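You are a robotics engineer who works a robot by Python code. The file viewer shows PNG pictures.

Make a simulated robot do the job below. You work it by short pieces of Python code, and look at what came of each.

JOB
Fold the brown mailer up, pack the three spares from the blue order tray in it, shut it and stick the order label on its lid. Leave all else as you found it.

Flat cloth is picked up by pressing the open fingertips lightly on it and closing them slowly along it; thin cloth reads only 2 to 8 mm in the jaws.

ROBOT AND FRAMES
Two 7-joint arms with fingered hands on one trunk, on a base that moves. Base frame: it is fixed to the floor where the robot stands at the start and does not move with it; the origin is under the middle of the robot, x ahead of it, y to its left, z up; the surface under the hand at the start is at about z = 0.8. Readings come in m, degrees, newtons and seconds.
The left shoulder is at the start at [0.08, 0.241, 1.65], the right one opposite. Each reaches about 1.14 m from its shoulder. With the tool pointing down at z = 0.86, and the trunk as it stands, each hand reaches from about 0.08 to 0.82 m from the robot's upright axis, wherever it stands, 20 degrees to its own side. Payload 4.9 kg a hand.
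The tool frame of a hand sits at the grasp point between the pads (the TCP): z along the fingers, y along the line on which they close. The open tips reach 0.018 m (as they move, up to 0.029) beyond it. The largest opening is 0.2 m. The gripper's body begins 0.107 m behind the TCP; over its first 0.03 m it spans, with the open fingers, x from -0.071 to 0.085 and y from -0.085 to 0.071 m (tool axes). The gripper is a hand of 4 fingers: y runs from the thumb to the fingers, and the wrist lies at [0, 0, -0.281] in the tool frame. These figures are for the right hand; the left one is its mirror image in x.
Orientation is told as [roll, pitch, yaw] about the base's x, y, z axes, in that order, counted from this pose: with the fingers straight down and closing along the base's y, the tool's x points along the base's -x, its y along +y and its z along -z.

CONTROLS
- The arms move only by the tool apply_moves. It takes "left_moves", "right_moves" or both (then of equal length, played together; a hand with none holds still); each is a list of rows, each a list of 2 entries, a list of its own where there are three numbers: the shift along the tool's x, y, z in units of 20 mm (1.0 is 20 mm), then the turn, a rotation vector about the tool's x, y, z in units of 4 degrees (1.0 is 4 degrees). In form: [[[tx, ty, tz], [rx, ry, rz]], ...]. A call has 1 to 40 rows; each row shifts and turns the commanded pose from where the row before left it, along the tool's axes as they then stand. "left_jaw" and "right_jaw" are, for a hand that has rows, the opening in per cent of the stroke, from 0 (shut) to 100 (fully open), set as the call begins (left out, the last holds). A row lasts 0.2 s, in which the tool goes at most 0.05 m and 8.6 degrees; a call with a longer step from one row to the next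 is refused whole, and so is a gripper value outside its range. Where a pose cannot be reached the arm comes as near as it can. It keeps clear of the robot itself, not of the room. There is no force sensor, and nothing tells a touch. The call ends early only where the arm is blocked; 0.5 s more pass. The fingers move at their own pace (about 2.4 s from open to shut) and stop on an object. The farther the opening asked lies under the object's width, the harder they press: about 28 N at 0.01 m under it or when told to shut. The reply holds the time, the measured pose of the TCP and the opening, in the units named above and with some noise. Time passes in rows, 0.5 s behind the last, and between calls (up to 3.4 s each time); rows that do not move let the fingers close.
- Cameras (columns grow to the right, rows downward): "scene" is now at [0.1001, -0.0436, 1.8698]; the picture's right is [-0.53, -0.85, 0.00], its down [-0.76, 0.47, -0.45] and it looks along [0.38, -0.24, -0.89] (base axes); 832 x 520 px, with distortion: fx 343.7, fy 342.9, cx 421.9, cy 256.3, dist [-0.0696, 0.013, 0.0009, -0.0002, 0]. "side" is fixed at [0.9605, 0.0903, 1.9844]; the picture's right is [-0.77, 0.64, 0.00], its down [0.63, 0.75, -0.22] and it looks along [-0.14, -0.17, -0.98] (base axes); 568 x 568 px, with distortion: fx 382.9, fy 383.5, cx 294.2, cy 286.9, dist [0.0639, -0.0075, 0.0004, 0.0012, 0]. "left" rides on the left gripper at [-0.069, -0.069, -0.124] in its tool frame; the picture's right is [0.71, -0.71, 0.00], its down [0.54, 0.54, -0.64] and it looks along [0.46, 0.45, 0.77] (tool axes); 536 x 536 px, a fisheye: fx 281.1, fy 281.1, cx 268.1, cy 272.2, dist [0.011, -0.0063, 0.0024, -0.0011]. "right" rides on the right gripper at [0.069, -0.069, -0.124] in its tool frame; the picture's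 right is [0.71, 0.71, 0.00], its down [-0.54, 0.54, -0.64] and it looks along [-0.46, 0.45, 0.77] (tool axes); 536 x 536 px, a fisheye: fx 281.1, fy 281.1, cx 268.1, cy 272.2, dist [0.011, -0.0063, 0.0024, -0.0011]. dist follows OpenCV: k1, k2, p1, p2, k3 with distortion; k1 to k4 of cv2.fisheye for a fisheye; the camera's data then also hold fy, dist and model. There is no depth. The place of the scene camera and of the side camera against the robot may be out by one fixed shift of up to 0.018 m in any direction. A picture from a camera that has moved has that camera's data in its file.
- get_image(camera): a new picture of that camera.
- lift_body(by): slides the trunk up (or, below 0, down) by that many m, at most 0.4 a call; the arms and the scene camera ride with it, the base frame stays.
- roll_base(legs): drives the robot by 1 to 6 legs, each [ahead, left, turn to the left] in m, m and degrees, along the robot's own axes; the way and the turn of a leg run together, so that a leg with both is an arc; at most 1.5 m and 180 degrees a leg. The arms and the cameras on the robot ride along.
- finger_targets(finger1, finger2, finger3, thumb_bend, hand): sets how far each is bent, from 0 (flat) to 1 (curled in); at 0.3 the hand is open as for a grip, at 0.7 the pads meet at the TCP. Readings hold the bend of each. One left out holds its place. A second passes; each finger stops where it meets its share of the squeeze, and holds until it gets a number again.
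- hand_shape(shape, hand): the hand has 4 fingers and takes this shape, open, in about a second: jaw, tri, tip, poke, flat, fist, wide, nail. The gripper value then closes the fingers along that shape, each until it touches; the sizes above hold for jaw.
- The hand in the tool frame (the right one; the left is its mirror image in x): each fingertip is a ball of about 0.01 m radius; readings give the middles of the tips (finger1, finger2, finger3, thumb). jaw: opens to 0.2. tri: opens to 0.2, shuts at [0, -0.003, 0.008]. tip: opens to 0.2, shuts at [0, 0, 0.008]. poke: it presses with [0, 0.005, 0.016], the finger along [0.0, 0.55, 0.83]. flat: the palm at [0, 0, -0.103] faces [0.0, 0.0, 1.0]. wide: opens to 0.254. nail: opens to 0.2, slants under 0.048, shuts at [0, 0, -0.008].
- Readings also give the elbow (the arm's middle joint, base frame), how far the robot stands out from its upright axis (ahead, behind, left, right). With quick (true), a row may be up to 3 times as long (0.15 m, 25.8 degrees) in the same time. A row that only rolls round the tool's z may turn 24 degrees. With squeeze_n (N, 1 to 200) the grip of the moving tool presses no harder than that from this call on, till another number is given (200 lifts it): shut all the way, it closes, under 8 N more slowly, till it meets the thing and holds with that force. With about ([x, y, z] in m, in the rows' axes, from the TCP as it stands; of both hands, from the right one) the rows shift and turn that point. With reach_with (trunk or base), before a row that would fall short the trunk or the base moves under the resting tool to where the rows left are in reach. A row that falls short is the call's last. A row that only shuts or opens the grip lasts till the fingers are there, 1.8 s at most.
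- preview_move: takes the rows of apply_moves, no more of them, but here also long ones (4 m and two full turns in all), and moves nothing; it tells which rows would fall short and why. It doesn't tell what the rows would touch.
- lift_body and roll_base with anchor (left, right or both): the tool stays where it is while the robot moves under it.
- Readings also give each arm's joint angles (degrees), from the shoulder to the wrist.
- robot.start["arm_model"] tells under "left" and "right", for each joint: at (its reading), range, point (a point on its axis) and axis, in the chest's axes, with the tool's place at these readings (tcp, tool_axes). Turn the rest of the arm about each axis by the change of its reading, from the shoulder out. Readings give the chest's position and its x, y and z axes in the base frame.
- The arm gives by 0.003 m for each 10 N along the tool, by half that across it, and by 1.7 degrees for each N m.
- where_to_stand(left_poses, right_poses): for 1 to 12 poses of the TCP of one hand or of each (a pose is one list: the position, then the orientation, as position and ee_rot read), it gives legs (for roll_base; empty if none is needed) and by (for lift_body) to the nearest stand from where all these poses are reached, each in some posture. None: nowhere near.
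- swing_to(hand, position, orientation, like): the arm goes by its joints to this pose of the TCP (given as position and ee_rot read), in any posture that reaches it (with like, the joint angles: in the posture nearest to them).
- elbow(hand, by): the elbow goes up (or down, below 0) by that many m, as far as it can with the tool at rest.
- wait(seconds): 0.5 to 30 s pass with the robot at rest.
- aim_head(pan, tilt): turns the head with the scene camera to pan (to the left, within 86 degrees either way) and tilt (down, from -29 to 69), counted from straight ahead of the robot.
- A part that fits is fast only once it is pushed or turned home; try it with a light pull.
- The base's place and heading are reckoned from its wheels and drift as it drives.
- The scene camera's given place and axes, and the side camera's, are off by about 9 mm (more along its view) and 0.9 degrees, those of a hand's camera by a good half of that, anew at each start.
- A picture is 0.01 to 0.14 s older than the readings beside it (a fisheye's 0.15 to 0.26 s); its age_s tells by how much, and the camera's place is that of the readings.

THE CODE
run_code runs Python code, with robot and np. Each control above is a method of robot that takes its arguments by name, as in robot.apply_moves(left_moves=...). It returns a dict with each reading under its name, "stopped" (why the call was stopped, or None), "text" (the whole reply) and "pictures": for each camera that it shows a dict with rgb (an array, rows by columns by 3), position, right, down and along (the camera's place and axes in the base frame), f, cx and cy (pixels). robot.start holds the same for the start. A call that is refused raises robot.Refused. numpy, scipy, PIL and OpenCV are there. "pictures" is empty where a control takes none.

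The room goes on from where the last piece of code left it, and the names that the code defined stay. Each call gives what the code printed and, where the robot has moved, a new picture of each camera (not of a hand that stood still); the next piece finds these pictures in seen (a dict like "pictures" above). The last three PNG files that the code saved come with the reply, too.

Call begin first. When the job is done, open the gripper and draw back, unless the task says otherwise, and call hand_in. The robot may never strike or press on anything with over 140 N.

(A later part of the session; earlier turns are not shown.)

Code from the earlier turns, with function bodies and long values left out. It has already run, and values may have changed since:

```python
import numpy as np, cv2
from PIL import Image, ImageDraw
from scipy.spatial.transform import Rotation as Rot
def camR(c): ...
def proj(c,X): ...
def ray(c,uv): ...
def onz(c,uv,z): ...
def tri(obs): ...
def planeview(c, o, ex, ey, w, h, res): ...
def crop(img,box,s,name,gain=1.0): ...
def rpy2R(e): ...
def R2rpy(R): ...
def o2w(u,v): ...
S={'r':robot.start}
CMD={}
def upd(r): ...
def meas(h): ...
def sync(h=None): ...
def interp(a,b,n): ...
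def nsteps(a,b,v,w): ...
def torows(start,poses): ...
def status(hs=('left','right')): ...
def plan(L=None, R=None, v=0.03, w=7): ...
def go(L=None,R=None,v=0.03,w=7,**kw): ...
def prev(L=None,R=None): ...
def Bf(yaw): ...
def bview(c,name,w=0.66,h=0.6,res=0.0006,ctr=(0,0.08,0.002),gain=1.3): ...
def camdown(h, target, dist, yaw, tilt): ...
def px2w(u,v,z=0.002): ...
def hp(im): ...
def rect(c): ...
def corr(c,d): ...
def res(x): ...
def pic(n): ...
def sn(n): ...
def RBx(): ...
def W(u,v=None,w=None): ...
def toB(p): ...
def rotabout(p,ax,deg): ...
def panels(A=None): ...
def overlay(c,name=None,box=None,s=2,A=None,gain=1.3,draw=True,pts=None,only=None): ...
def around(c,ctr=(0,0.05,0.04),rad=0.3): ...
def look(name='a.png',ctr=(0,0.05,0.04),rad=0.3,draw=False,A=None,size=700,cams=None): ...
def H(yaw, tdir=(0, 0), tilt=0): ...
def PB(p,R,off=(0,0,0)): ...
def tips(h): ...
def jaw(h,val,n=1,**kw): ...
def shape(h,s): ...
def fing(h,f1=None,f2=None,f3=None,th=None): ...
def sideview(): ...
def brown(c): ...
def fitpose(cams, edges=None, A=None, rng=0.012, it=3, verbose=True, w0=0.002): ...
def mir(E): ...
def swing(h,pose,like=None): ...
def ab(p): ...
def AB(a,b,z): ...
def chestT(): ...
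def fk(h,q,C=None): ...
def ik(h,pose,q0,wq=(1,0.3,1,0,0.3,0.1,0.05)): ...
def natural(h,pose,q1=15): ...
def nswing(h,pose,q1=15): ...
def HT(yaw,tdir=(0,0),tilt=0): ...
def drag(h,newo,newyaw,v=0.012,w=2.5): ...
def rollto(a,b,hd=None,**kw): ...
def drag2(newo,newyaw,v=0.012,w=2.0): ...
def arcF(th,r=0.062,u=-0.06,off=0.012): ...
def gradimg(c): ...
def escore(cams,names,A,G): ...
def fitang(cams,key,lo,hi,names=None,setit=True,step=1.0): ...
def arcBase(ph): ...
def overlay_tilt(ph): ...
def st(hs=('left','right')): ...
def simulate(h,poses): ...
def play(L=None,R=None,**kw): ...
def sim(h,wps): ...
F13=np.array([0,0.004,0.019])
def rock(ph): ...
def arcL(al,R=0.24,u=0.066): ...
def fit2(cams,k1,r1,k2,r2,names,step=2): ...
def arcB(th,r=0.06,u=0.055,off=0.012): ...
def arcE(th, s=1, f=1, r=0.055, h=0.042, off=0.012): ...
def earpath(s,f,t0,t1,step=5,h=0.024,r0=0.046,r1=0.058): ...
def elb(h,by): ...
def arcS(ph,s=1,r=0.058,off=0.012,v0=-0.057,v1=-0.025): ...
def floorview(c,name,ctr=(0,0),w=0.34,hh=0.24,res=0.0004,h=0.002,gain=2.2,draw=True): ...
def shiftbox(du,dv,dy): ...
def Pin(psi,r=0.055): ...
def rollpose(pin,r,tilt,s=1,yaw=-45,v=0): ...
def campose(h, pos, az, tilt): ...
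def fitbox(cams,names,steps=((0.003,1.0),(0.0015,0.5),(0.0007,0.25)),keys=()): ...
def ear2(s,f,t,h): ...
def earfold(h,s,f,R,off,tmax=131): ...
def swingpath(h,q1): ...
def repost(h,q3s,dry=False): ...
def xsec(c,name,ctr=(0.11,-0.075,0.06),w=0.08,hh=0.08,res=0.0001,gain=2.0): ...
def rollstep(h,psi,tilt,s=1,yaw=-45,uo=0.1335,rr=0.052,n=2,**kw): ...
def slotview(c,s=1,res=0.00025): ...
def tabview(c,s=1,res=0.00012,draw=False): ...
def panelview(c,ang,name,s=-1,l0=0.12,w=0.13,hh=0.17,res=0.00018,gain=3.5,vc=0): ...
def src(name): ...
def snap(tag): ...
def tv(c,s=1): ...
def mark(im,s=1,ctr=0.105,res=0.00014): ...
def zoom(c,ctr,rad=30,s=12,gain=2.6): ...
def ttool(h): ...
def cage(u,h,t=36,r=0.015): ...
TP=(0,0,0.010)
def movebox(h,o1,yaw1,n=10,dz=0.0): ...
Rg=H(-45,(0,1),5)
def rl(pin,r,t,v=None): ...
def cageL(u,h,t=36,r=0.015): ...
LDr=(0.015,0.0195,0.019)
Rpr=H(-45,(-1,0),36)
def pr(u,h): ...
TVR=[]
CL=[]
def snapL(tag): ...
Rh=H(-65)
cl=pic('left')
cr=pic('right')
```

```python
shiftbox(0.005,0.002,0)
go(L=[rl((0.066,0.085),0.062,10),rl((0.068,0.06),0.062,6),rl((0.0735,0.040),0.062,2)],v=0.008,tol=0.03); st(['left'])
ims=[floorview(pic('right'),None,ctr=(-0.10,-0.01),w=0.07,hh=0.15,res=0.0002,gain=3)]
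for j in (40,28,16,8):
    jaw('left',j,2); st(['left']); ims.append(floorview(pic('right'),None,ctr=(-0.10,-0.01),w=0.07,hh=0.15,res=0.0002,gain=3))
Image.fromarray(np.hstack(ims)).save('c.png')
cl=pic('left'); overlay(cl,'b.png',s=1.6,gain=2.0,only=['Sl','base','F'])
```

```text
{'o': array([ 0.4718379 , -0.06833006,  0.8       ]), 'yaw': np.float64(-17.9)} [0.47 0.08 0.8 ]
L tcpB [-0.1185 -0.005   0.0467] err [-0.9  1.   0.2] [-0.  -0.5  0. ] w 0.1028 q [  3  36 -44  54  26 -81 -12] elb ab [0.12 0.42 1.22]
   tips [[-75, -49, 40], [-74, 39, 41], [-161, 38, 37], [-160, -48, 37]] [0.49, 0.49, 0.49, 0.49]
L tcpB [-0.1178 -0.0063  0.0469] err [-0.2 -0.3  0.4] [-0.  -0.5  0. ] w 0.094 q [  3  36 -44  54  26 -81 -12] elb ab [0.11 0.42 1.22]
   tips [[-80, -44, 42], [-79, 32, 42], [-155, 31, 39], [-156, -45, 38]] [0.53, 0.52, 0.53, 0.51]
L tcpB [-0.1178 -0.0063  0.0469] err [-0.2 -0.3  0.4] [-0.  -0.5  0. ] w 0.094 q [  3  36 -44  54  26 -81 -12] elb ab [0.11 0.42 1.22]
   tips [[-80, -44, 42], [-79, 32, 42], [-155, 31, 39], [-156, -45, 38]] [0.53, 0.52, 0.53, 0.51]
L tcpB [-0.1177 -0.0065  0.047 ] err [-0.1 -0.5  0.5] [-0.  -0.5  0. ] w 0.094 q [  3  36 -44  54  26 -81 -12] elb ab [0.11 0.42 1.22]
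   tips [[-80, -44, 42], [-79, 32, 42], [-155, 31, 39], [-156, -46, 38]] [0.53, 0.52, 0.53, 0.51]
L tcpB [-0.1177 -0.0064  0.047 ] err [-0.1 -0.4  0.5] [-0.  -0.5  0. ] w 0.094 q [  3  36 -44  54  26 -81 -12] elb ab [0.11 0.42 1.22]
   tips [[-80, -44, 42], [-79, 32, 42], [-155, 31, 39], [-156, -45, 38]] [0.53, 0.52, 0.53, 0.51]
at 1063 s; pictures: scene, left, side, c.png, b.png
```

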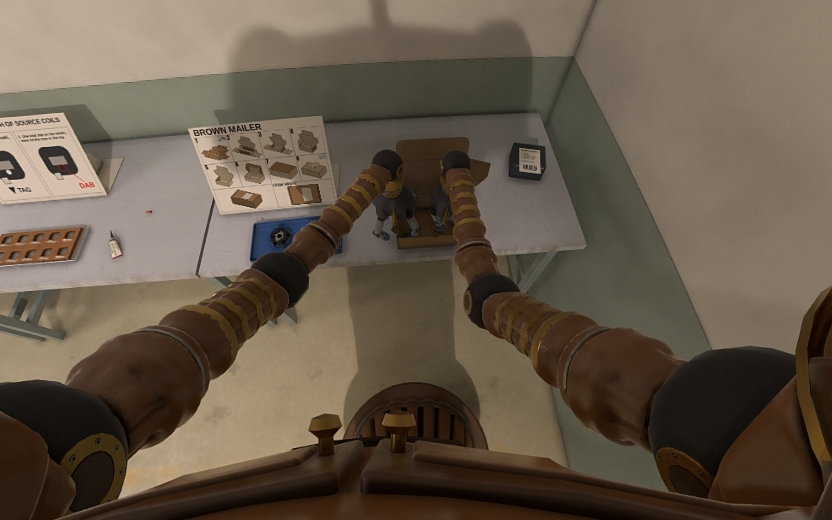

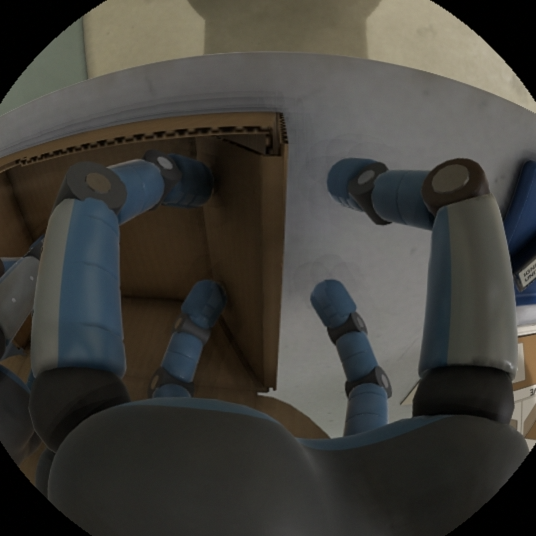

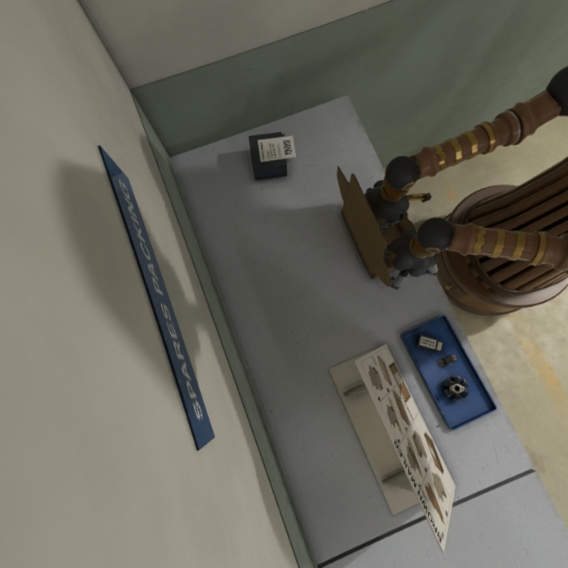

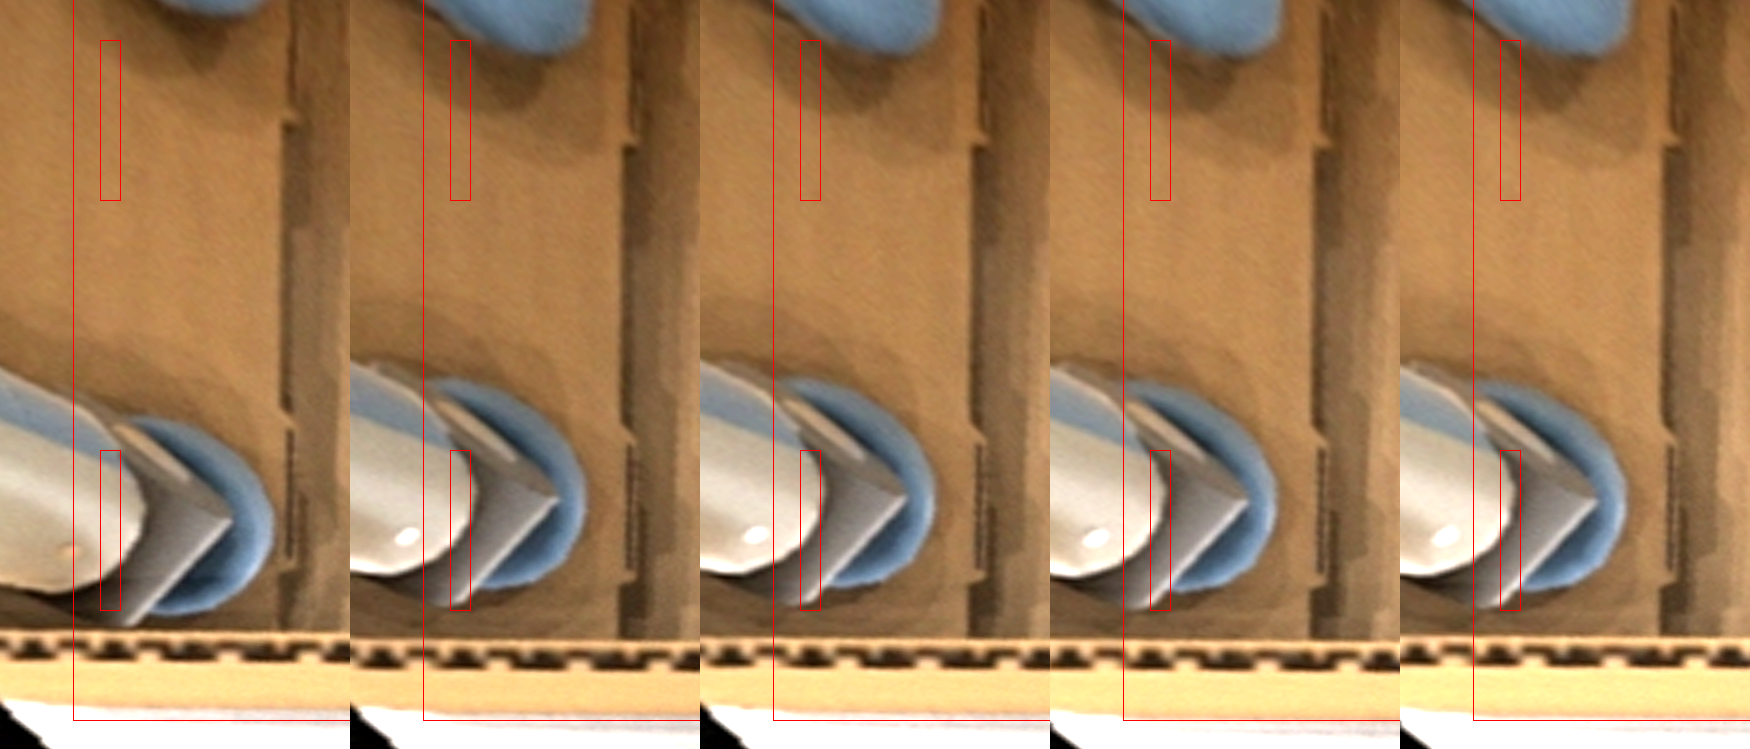

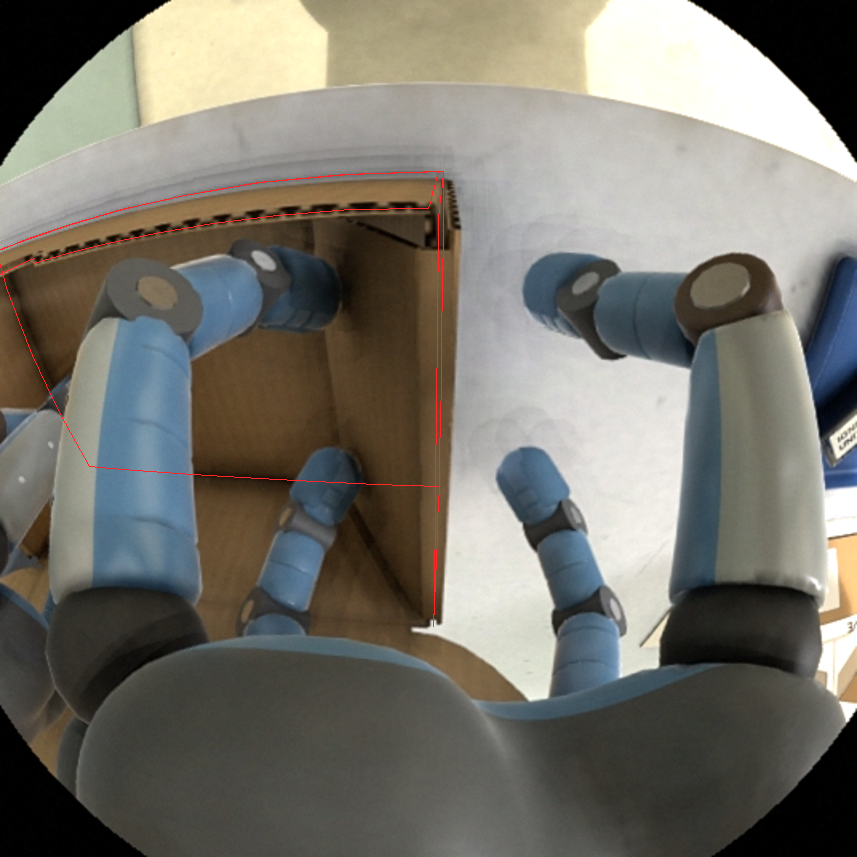

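```python
print(S['r']['text'])
r=jaw('left',0,2,squeeze_n=30); print(r['text'][:600]); st(['left'])
ims=[floorview(pic('right'),None,ctr=(-0.10,-0.01),w=0.07,hh=0.15,res=0.0002,gain=3)]
Image.fromarray(np.hstack(ims)).save('c.png')
```

```text
t: 1061.5
left_position: [0.5019, 0.0456, 0.847]
left_ee_rot: [1.8, -1.8, -152.9]
left_width: 0.094
left_shape: jaw
left_bend: [0.53, 0.52, 0.53, 0.51]
left_fingertips: [[-0.0535, -0.0001, 0.0067], [-0.0003, 0.0541, 0.007], [0.053, -0.0001, 0.0061], [-0.0003, -0.0549, 0.0076]]
left_joint angles: [3.0, 35.9, -43.7, 54.1, 26.1, -80.9, -11.7]
left_elbow: [0.2327, 0.3637, 1.2235]
right_position: [0.4503, -0.112, 0.8317]
right_ee_rot: [0.4, 0.0, -82.9]
right_width: 0.0001
right_shape: flat
right_bend: [0.58, 0.57, 0.57, 0.75]
right_fingertips: [[0.0253, 0.0049, 0.0187], [-0.0015, 0.0329, 0.0186], [-0.0289, 0.0033, 0.0189], [0.0006, 0.0259, -0.008]]
right_joint angles: [-19.9, 28.7, 20.9, 57.7, -9.7, -84.3, -25.0]
right_elbow: [0.0531, 0.004, 1.1955]
left joints allow a turn about the tool's z of: [170.0, -200.0]
trunk travel left (down, up): [-0.585, 0.255]
robot x, y, heading: [-0.1882, 0.2791, -19.9]
stands out: [0.808, 0.3, 0.323, 0.341]
chest position: [-0.1808, 0.2748, 1.5674]
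chest axes: [[0.939, -0.3438, -0.0041], [0.3438, 0.939, 0.0001], [0.0039, -0.0015, 1.0]]
head pan, tilt: [-2.0, 62.9]
t: 1070.9
left_position: [0.502, 0.0457, 0.8469]
left_ee_rot: [1.8, -1.8, -152.9]
left_width: 0.094
left_shape: jaw
left_bend: [0.53, 0.52, 0.53, 0.51]
left_fingertips: [[-0.0535, -0.0001, 0.0067], [-0.0003, 0.0541, 0.007], [0.053, -0.0001, 0.0061], [-0.0003, -0.0549, 0.0076]]
left_joint angles: [3.1, 35.8, -43.7, 54.2, 26.1, -81.0, -11.7]
left_elbow: [0.2399, 0.3643, 1.2216]
right_position: [0.4519, -0.1128, 0.832]
right_ee_rot: [0.5, 0.0, -82.9]
right_width: 0.0001
right_shape: flat
right_bend: [0.58, 0.57, 0.57, 0.78]
right_fingertips: [[0.0253, 0.0049, 0.0187], [-0.0009, 0.0319, 0.0197], [
L tcpB [-0.1178 -0.0063  0.0469] err [-0.2 -0.3  0.4] [-0.  -0.5  0. ] w 0.094 q [  3  36 -44  54  26 -81 -12] elb ab [0.12 0.42 1.22]
   tips [[-80, -44, 42], [-79, 32, 42], [-155, 31, 39], [-156, -45, 38]] [0.53, 0.52, 0.53, 0.51]
at 1072 s; pictures: scene, side, c.png
```

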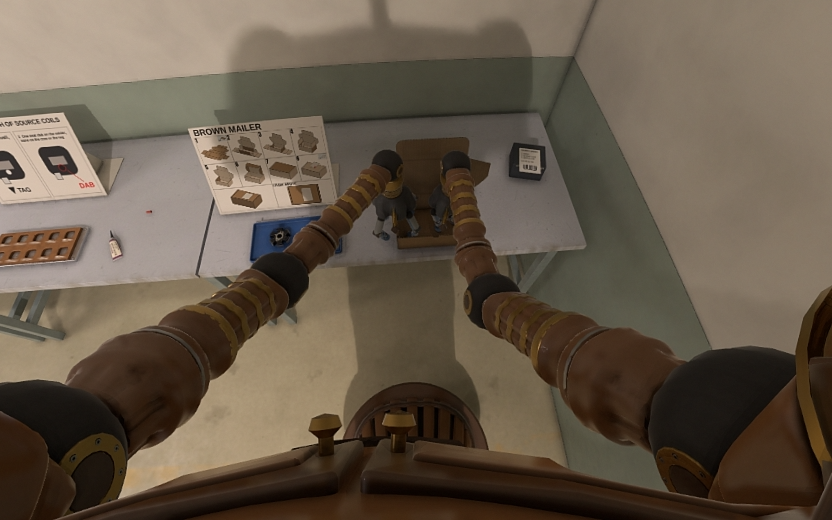

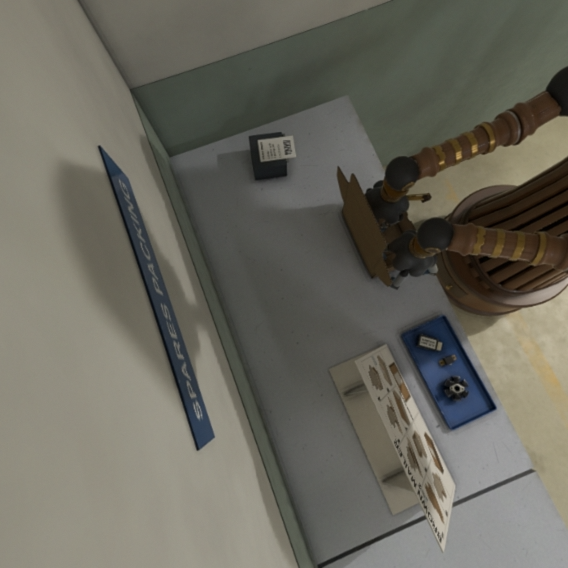

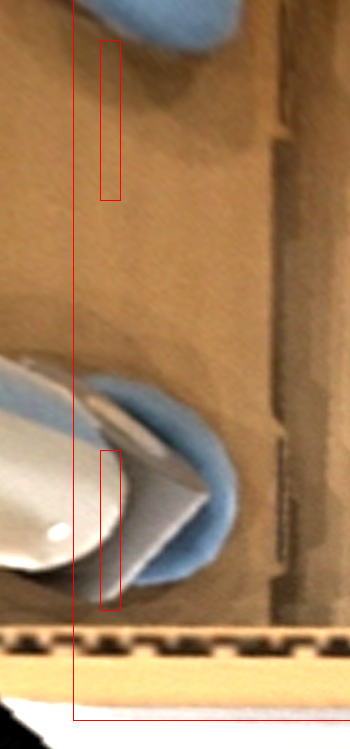

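```python
def fv(): return floorview(pic('right'),None,ctr=(-0.10,-0.01),w=0.07,hh=0.15,res=0.0002,gain=3)
ims=[]
fing('left',f3=0.665,th=0.665); st(['left']); ims.append(fv())
fing('left',f1=0.62,f2=0.62); st(['left']); ims.append(fv())
Image.fromarray(np.hstack(ims)).save('c.png')
cl=pic('left'); overlay(cl,'b.png',s=1.6,gain=2.0,only=['Sl','base','F'])
```

```text
L tcpB [-0.118  -0.0065  0.0468] err [-0.4 -0.5  0.3] [-0.  -0.5  0. ] w 0.0424 q [  3  36 -44  54  26 -81 -12] elb ab [0.12 0.42 1.22]
   tips [[-80, -44, 42], [-79, 32, 42], [-140, 16, 35], [-132, -21, 38]] [0.53, 0.52, 0.6, 0.66]
L tcpB [-0.1177 -0.0064  0.047 ] err [-0.1 -0.4  0.5] [-0.  -0.5  0.1] w 0.0289 q [  3  36 -44  54  26 -81 -12] elb ab [0.11 0.42 1.22]
   tips [[-90, -34, 36], [-83, 28, 40], [-132, 7, 39], [-131, -21, 38]] [0.57, 0.55, 0.66, 0.66]
at 1076 s; pictures: scene, left, side, c.png, b.png
```

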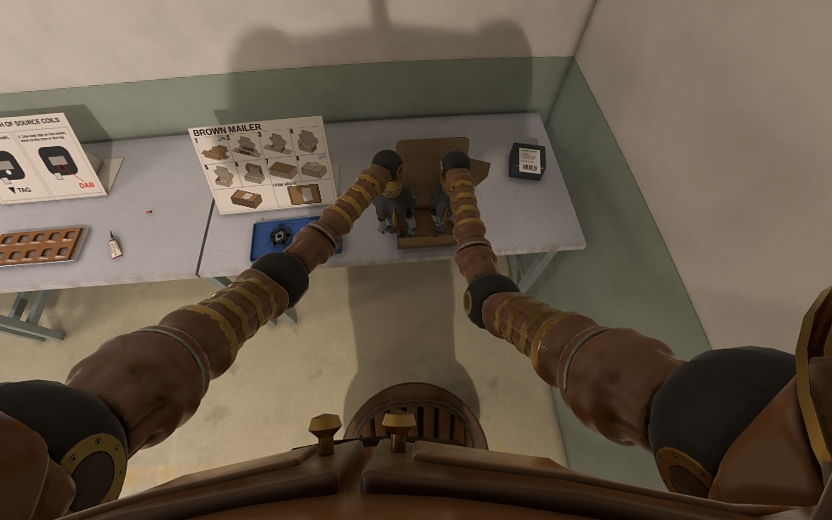

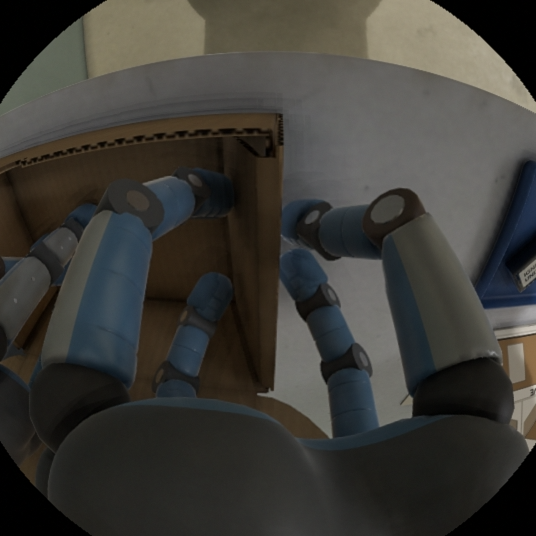

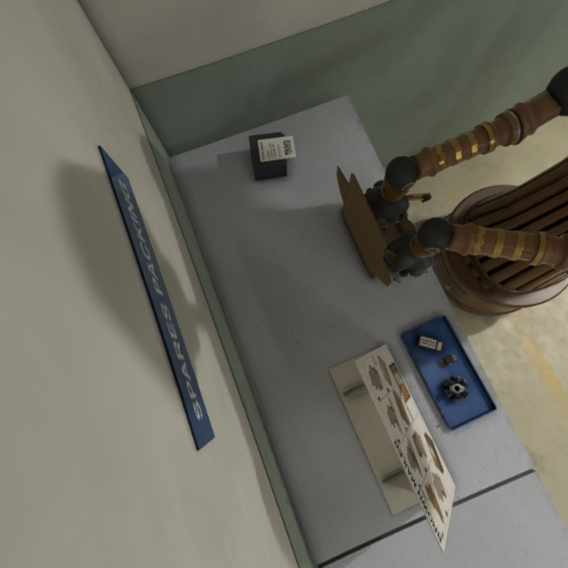

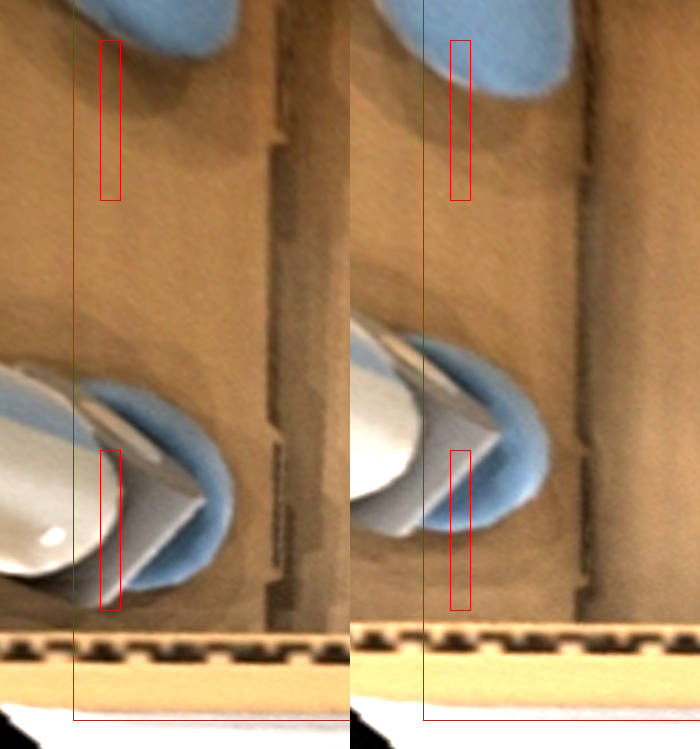

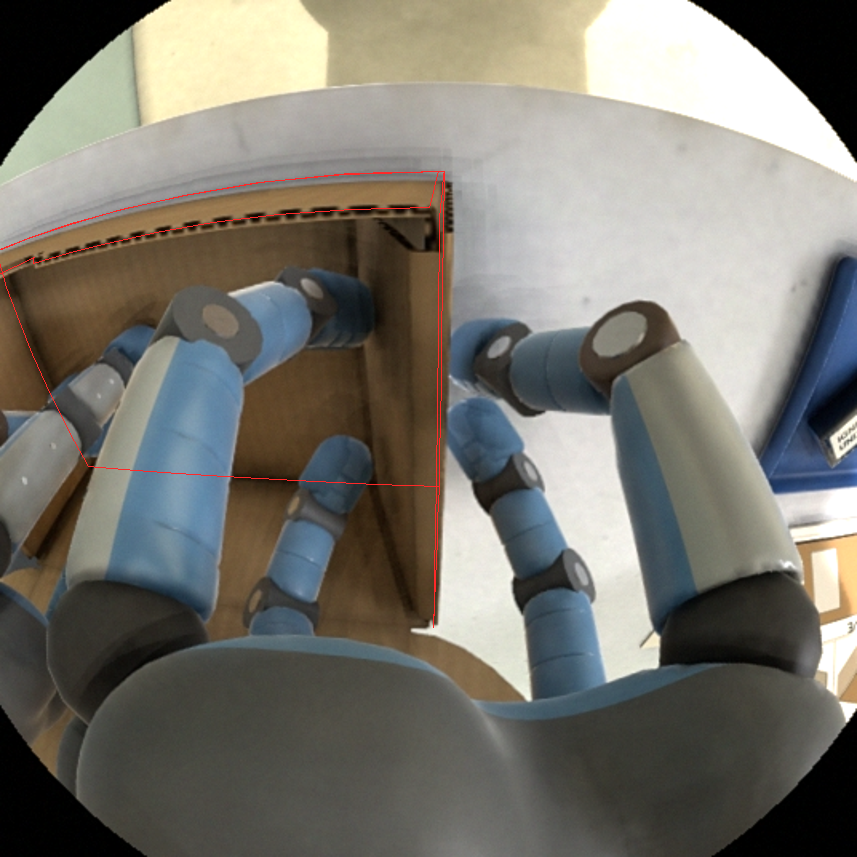

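```python
ims=[]
fing('left',f1=0.68,f2=0.68); upd(robot.wait(seconds=1.0)); st(['left']); ims.append(fv())
fing('left',f1=0.72,f2=0.72,f3=0.70,th=0.70); upd(robot.wait(seconds=1.0)); st(['left']); ims.append(fv())
Image.fromarray(np.hstack(ims)).save('c.png')
cl=pic('left'); overlay(cl,'b.png',s=1.6,gain=2.0,only=['Sl','base','F'])
```

```text
L tcpB [-0.1167 -0.0068  0.0494] err [ 0.9 -0.8  2.9] [-0.1 -0.8  0. ] w 0.0263 q [  3  36 -44  54  26 -81 -12] elb ab [0.11 0.42 1.22]
   tips [[-89, -30, 36], [-90, 16, 36], [-130, 7, 40], [-129, -20, 39]] [0.58, 0.58, 0.66, 0.67]
L tcpB [-0.117  -0.0065  0.0499] err [ 0.6 -0.5  3.4] [-0.2 -0.5 -0.1] w 0.025 q [  3  36 -44  54  26 -81 -12] elb ab [0.12 0.42 1.22]
   tips [[-93, -28, 35], [-92, 16, 36], [-130, 6, 40], [-131, -21, 39]] [0.59, 0.59, 0.65, 0.69]
at 1081 s; pictures: scene, left, side, c.png, b.png
```

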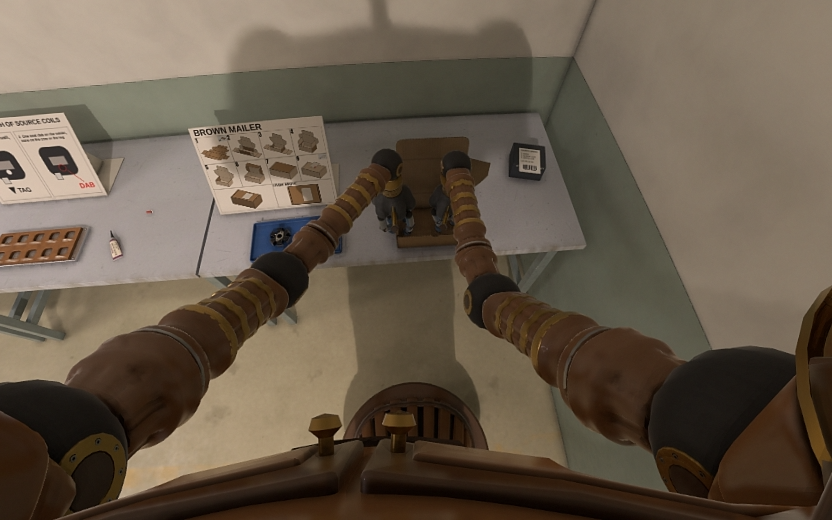

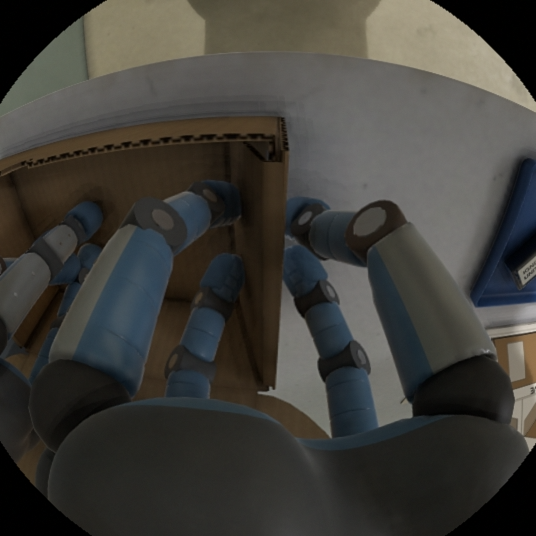

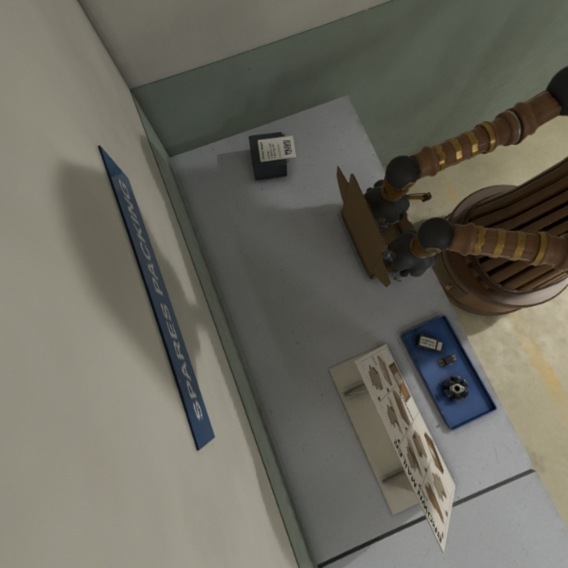

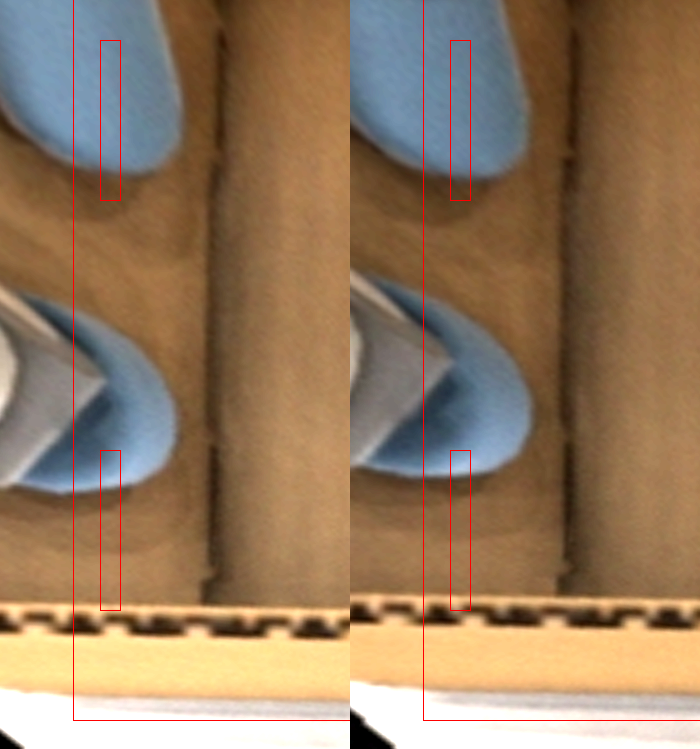

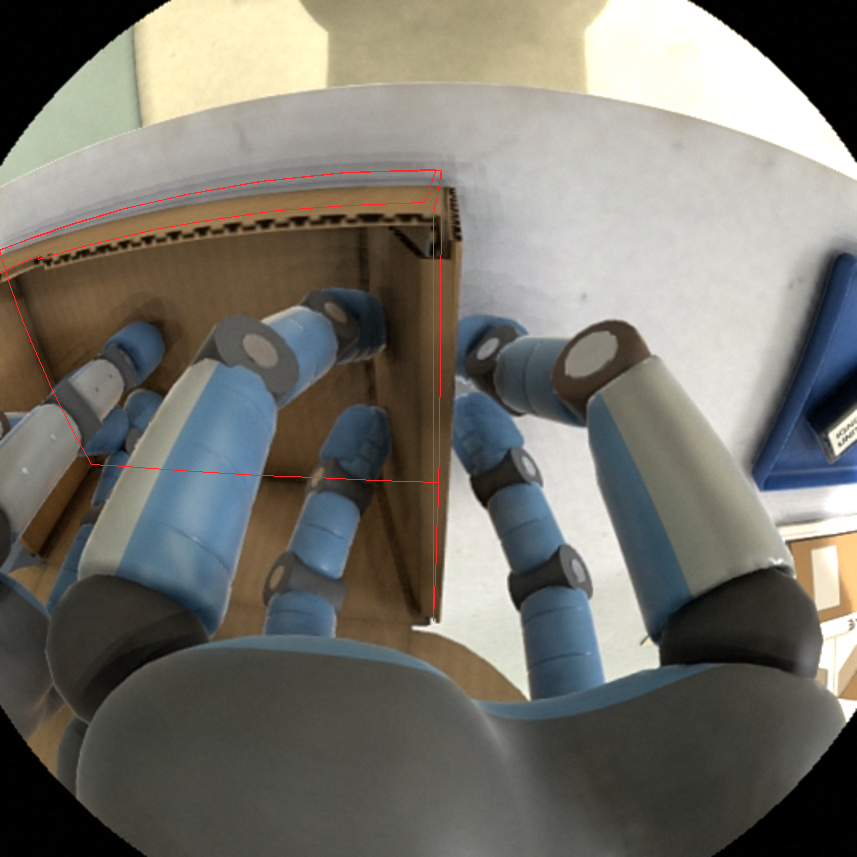

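```python
def rock(h,piv,axis,deg,shift=(0,0,0)):
    p,R=CMD[h]; Rr=Rot.from_rotvec(np.radians(deg)*(RBx()@np.array(axis,float))).as_matrix(); c=W(piv)
    return (c+Rr@(p-c)+RBx()@np.array(shift),Rr@R)
ims=[]
for i in range(3):
    po=rock('left',(-0.131,0,0.038),(0,-1,0),4,(0,0,0.001))
    play(L=interp(CMD['left'],po,3),tol=0.03); upd(robot.wait(seconds=0.7)); st(['left']); ims.append(fv())
Image.fromarray(np.hstack(ims)).save('c.png')
cl=pic('left'); overlay(cl,'b.png',s=1.6,gain=2.0,only=['Sl','base','F'])
```

```text
L tcpB [-0.1192 -0.0066  0.0494] err [-1.  -0.6  1. ] [-0.3 -0.4 -0. ] w 0.0238 q [  5  35 -42  56  28 -80 -14] elb ab [0.1  0.43 1.22]
   tips [[-94, -28, 37], [-94, 14, 39], [-132, 6, 39], [-132, -21, 37]] [0.59, 0.59, 0.66, 0.69]
L tcpB [-0.1196 -0.0068  0.0499] err [-0.6 -0.8 -0.3] [-0.5 -0.  -0. ] w 0.0232 q [  6  33 -41  57  30 -79 -17] elb ab [0.1  0.44 1.21]
   tips [[-94, -28, 39], [-94, 14, 40], [-132, 6, 38], [-132, -21, 37]] [0.59, 0.59, 0.66, 0.69]
L tcpB [-0.1197 -0.0069  0.0505] err [ 0.1 -0.9 -1.6] [-0. -0. -0.] w 0.0227 q [  8  32 -40  59  32 -78 -19] elb ab [0.09 0.45 1.2 ]
   tips [[-94, -27, 41], [-94, 14, 42], [-131, 6, 38], [-130, -20, 36]] [0.59, 0.6, 0.65, 0.69]
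at 1086 s; pictures: scene, left, side, c.png, b.png
```

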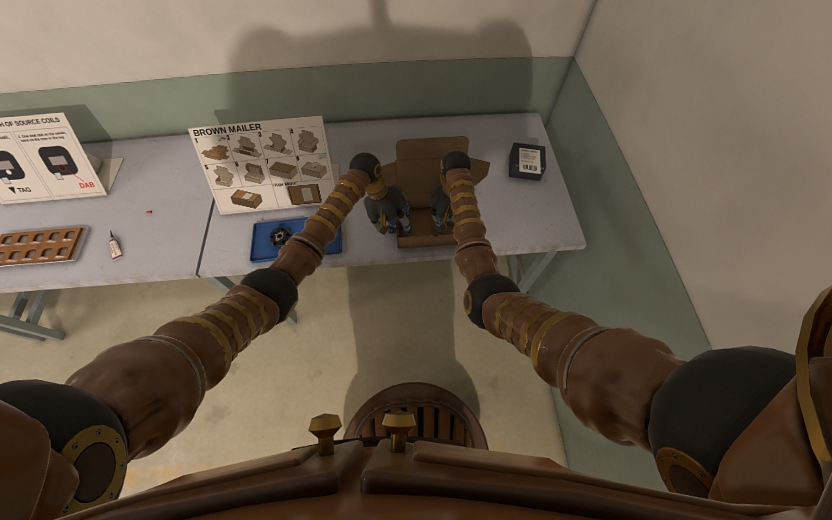

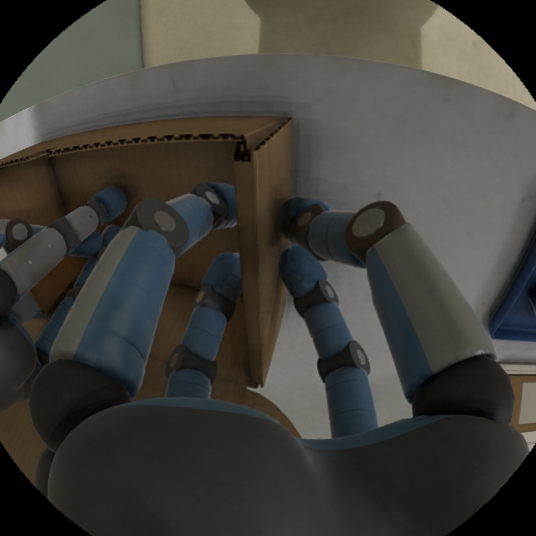

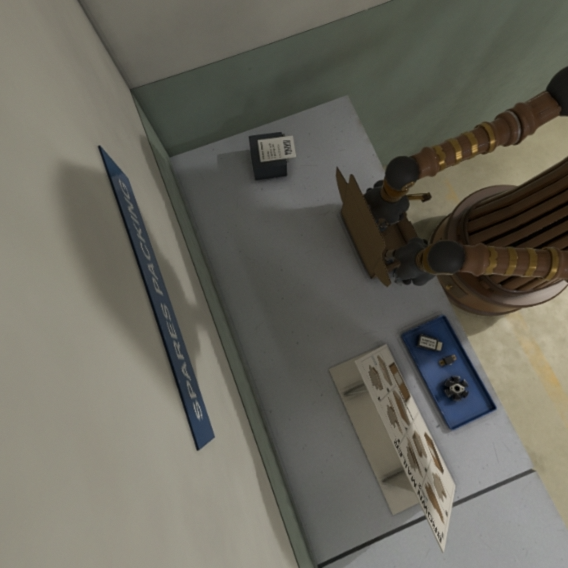

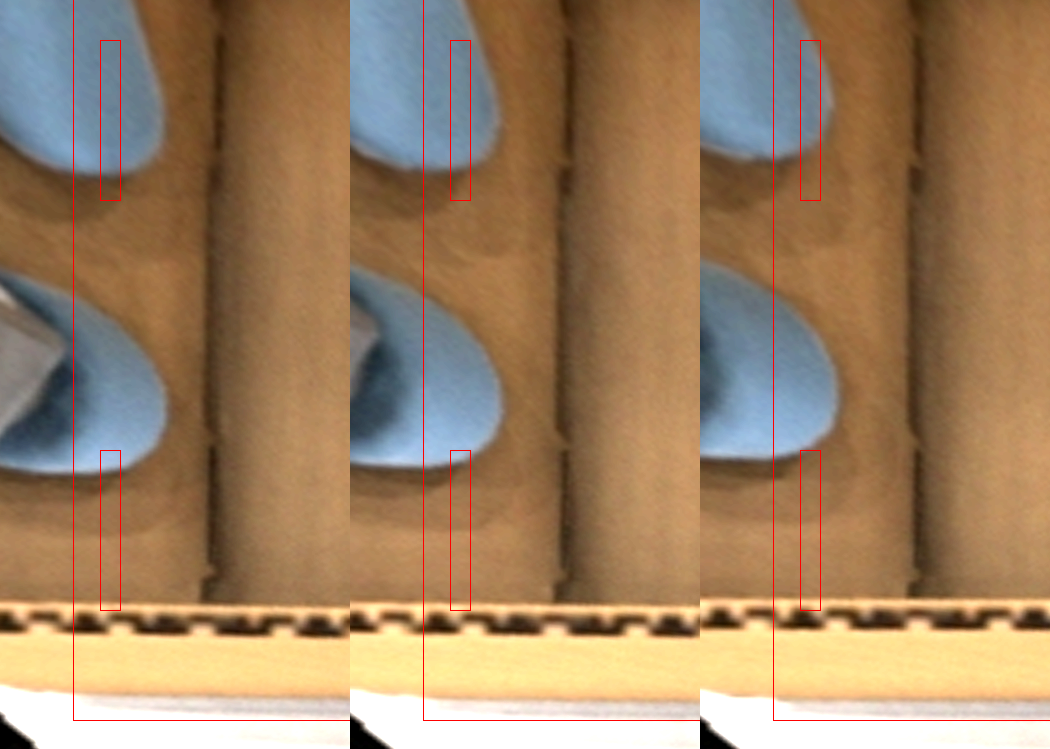

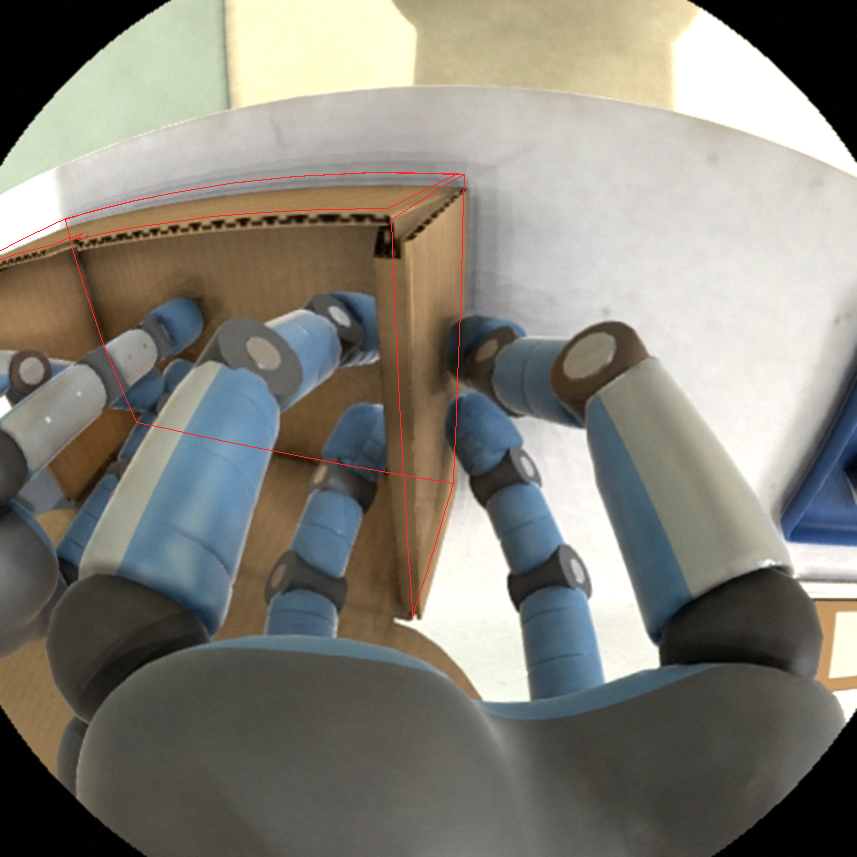

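```python
ims=[]
jaw('left',0,2,squeeze_n=200); st(['left']); ims.append(fv())
for i in range(2):
    po=rock('left',(-0.131,0,0.038),(0,-1,0),3,(0,0,0.001))
    play(L=interp(CMD['left'],po,3),tol=0.03); upd(robot.wait(seconds=0.7)); st(['left']); ims.append(fv())
Image.fromarray(np.hstack(ims)).save('c.png')
cl=pic('left'); overlay(cl,'b.png',s=1.6,gain=2.0,only=['Sl','base','F'])
```

```text
L tcpB [-0.1208 -0.0072  0.049 ] err [-0.9 -1.2 -3.1] [-0.1  0.5  0.1] w 0.0091 q [  8  32 -40  59  32 -78 -19] elb ab [0.09 0.45 1.21]
   tips [[-106, -13, 44], [-106, 0, 46], [-130, -4, 41], [-129, -18, 39]] [0.69, 0.69, 0.71, 0.68]
L tcpB [-0.1214 -0.007   0.052 ] err [-0.8 -1.  -1.6] [-0.1  0.7  0.1] w 0.0086 q [  9  31 -39  59  34 -78 -21] elb ab [0.09 0.45 1.21]
   tips [[-106, -13, 48], [-105, 0, 50], [-130, -3, 44], [-129, -18, 41]] [0.68, 0.68, 0.71, 0.68]
L tcpB [-0.1224 -0.007   0.0527] err [-1.  -1.  -2.4] [-0.3  1.   0.2] w 0.0086 q [ 10  31 -38  59  36 -77 -23] elb ab [0.08 0.45 1.2 ]
   tips [[-106, -13, 49], [-106, 0, 50], [-131, -3, 44], [-130, -18, 42]] [0.68, 0.68, 0.71, 0.68]
at 1091 s; pictures: scene, right, left, side, c.png, b.png
```

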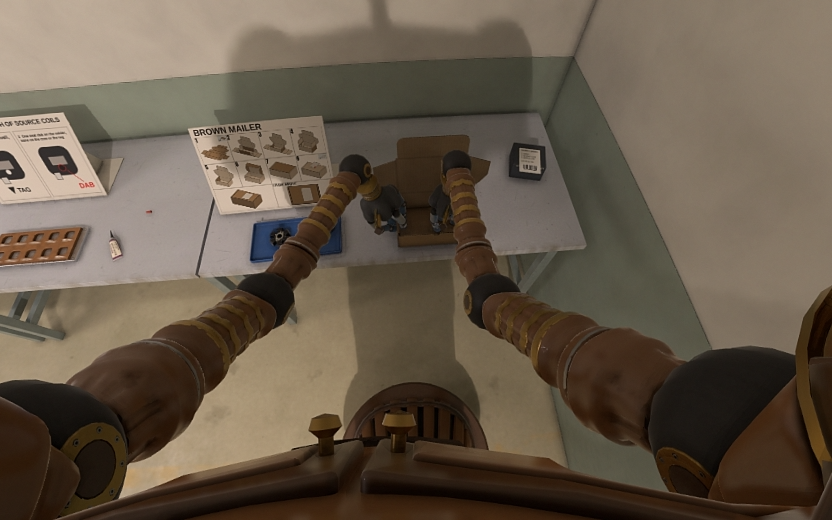

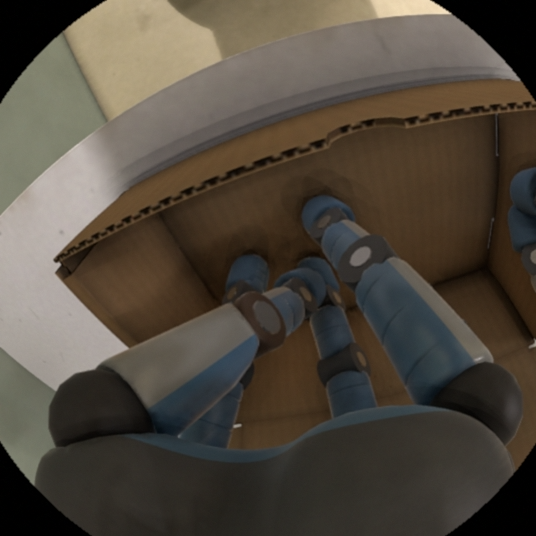

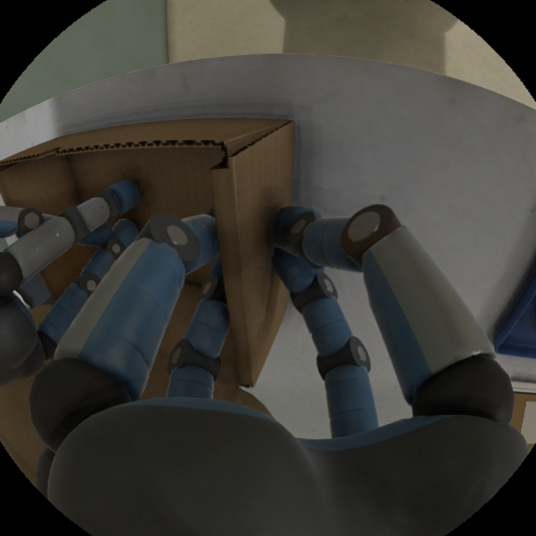

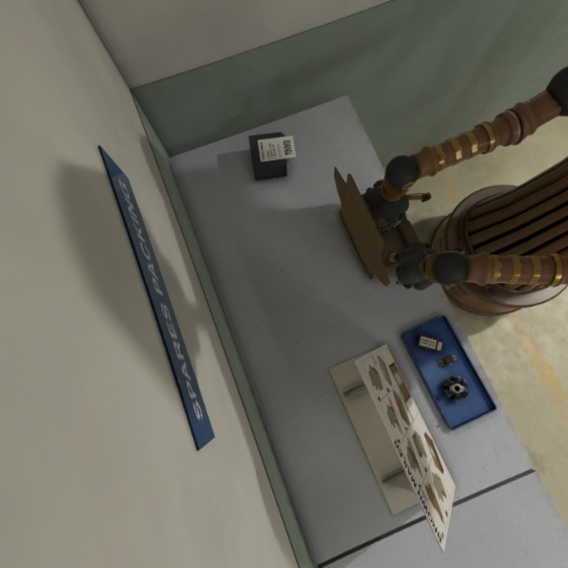

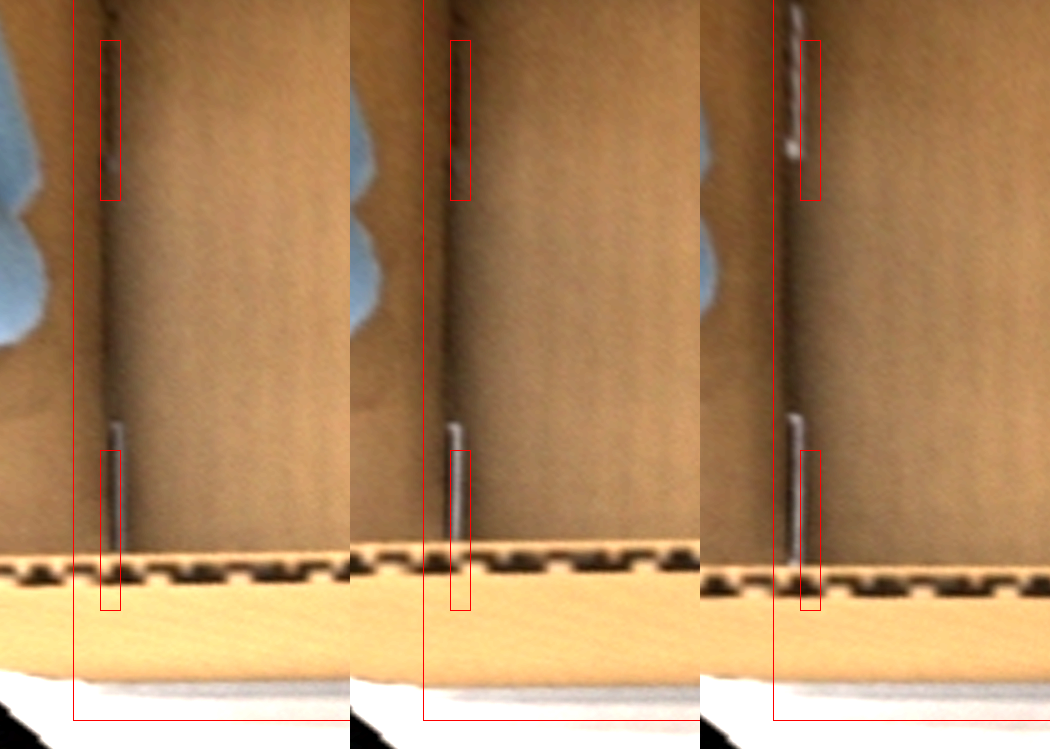

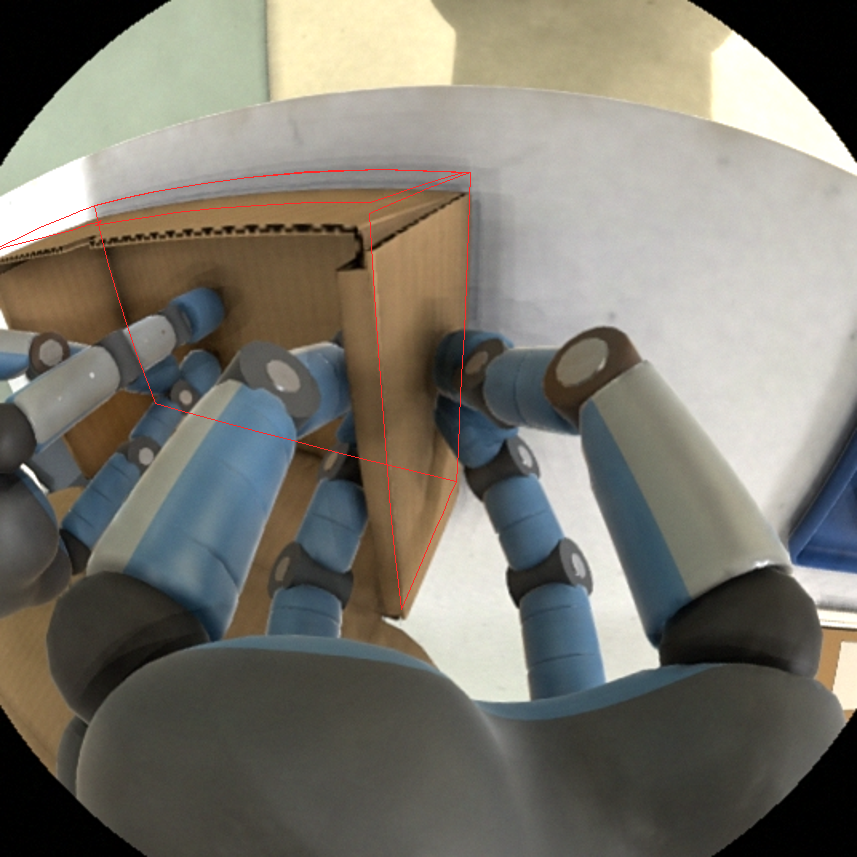

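```python
ims=[]
po=rock('left',(-0.118,0,0.046),(0,1,0),10,(0,0,-0.007))
play(L=interp(CMD['left'],po,5),tol=0.03); st(['left']); ims.append(fv())
po=rock('left',(-0.118,0,0.040),(0,1,0),10,(0,0,-0.005))
play(L=interp(CMD['left'],po,5),tol=0.03,squeeze_n=10,left_jaw=0); st(['left']); ims.append(fv())
po=rock('left',(-0.118,0,0.040),(0,1,0),0.01,(0,0,-0.004))
play(L=interp(CMD['left'],po,3),tol=0.03,squeeze_n=5,left_jaw=0); st(['left']); ims.append(fv())
po=rock('left',(-0.118,0,0.040),(0,1,0),0.01,(0,0,0.004))
play(L=interp(CMD['left'],po,3),tol=0.03,squeeze_n=200,left_jaw=12); st(['left']); ims.append(fv())
jaw('left',26,2); st(['left']); ims.append(fv())
Image.fromarray(np.hstack(ims)).save('c.png')
cl=pic('left'); overlay(cl,'b.png',s=1.6,gain=2.0,only=['Sl','base','F'])
```

```text
L tcpB [-0.1207 -0.0072  0.0493] err [-0.9 -1.2  0.7] [-0.2 -0.2  0.1] w 0.0087 q [  7  33 -43  58  31 -79 -16] elb ab [0.1  0.44 1.21]
   tips [[-107, -13, 43], [-106, 1, 45], [-129, -3, 43], [-128, -17, 40]] [0.69, 0.69, 0.71, 0.68]
L tcpB [-0.117  -0.0057  0.0487] err [1.2 0.3 4.9] [-0.1 -0.5  0.1] w 0.0086 q [  2  37 -45  53  26 -82 -10] elb ab [0.12 0.41 1.23]
   tips [[-105, -12, 40], [-103, 2, 42], [-127, -3, 43], [-128, -17, 40]] [0.68, 0.69, 0.71, 0.68]
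L tcpB [-0.1187 -0.0063  0.0475] err [-0.5 -0.3  7.7] [-0.1 -0.4  0.2] w 0.0091 q [  2  37 -45  52  26 -81 -10] elb ab [0.12 0.41 1.23]
   tips [[-105, -14, 39], [-105, 2, 40], [-129, -1, 42], [-129, -18, 39]] [0.68, 0.68, 0.7, 0.68]
L tcpB [-0.1177 -0.0062  0.0446] err [ 0.6 -0.2  0.8] [-0.1 -0.3  0.2] w 0.0263 q [  2  37 -45  52  26 -81 -10] elb ab [0.12 0.42 1.23]
   tips [[-100, -21, 37], [-101, 10, 37], [-134, 8, 38], [-134, -23, 37]] [0.65, 0.65, 0.66, 0.65]
L tcpB [-0.1177 -0.0061  0.0447] err [ 0.5 -0.1  0.9] [-0.1 -0.3  0.2] w 0.0524 q [  2  37 -45  52  26 -81 -10] elb ab [0.12 0.42 1.23]
   tips [[-92, -32, 37], [-92, 19, 37], [-144, 19, 37], [-143, -32, 36]] [0.6, 0.6, 0.6, 0.59]
at 1097 s; pictures: scene, left, side, c.png, b.png
```

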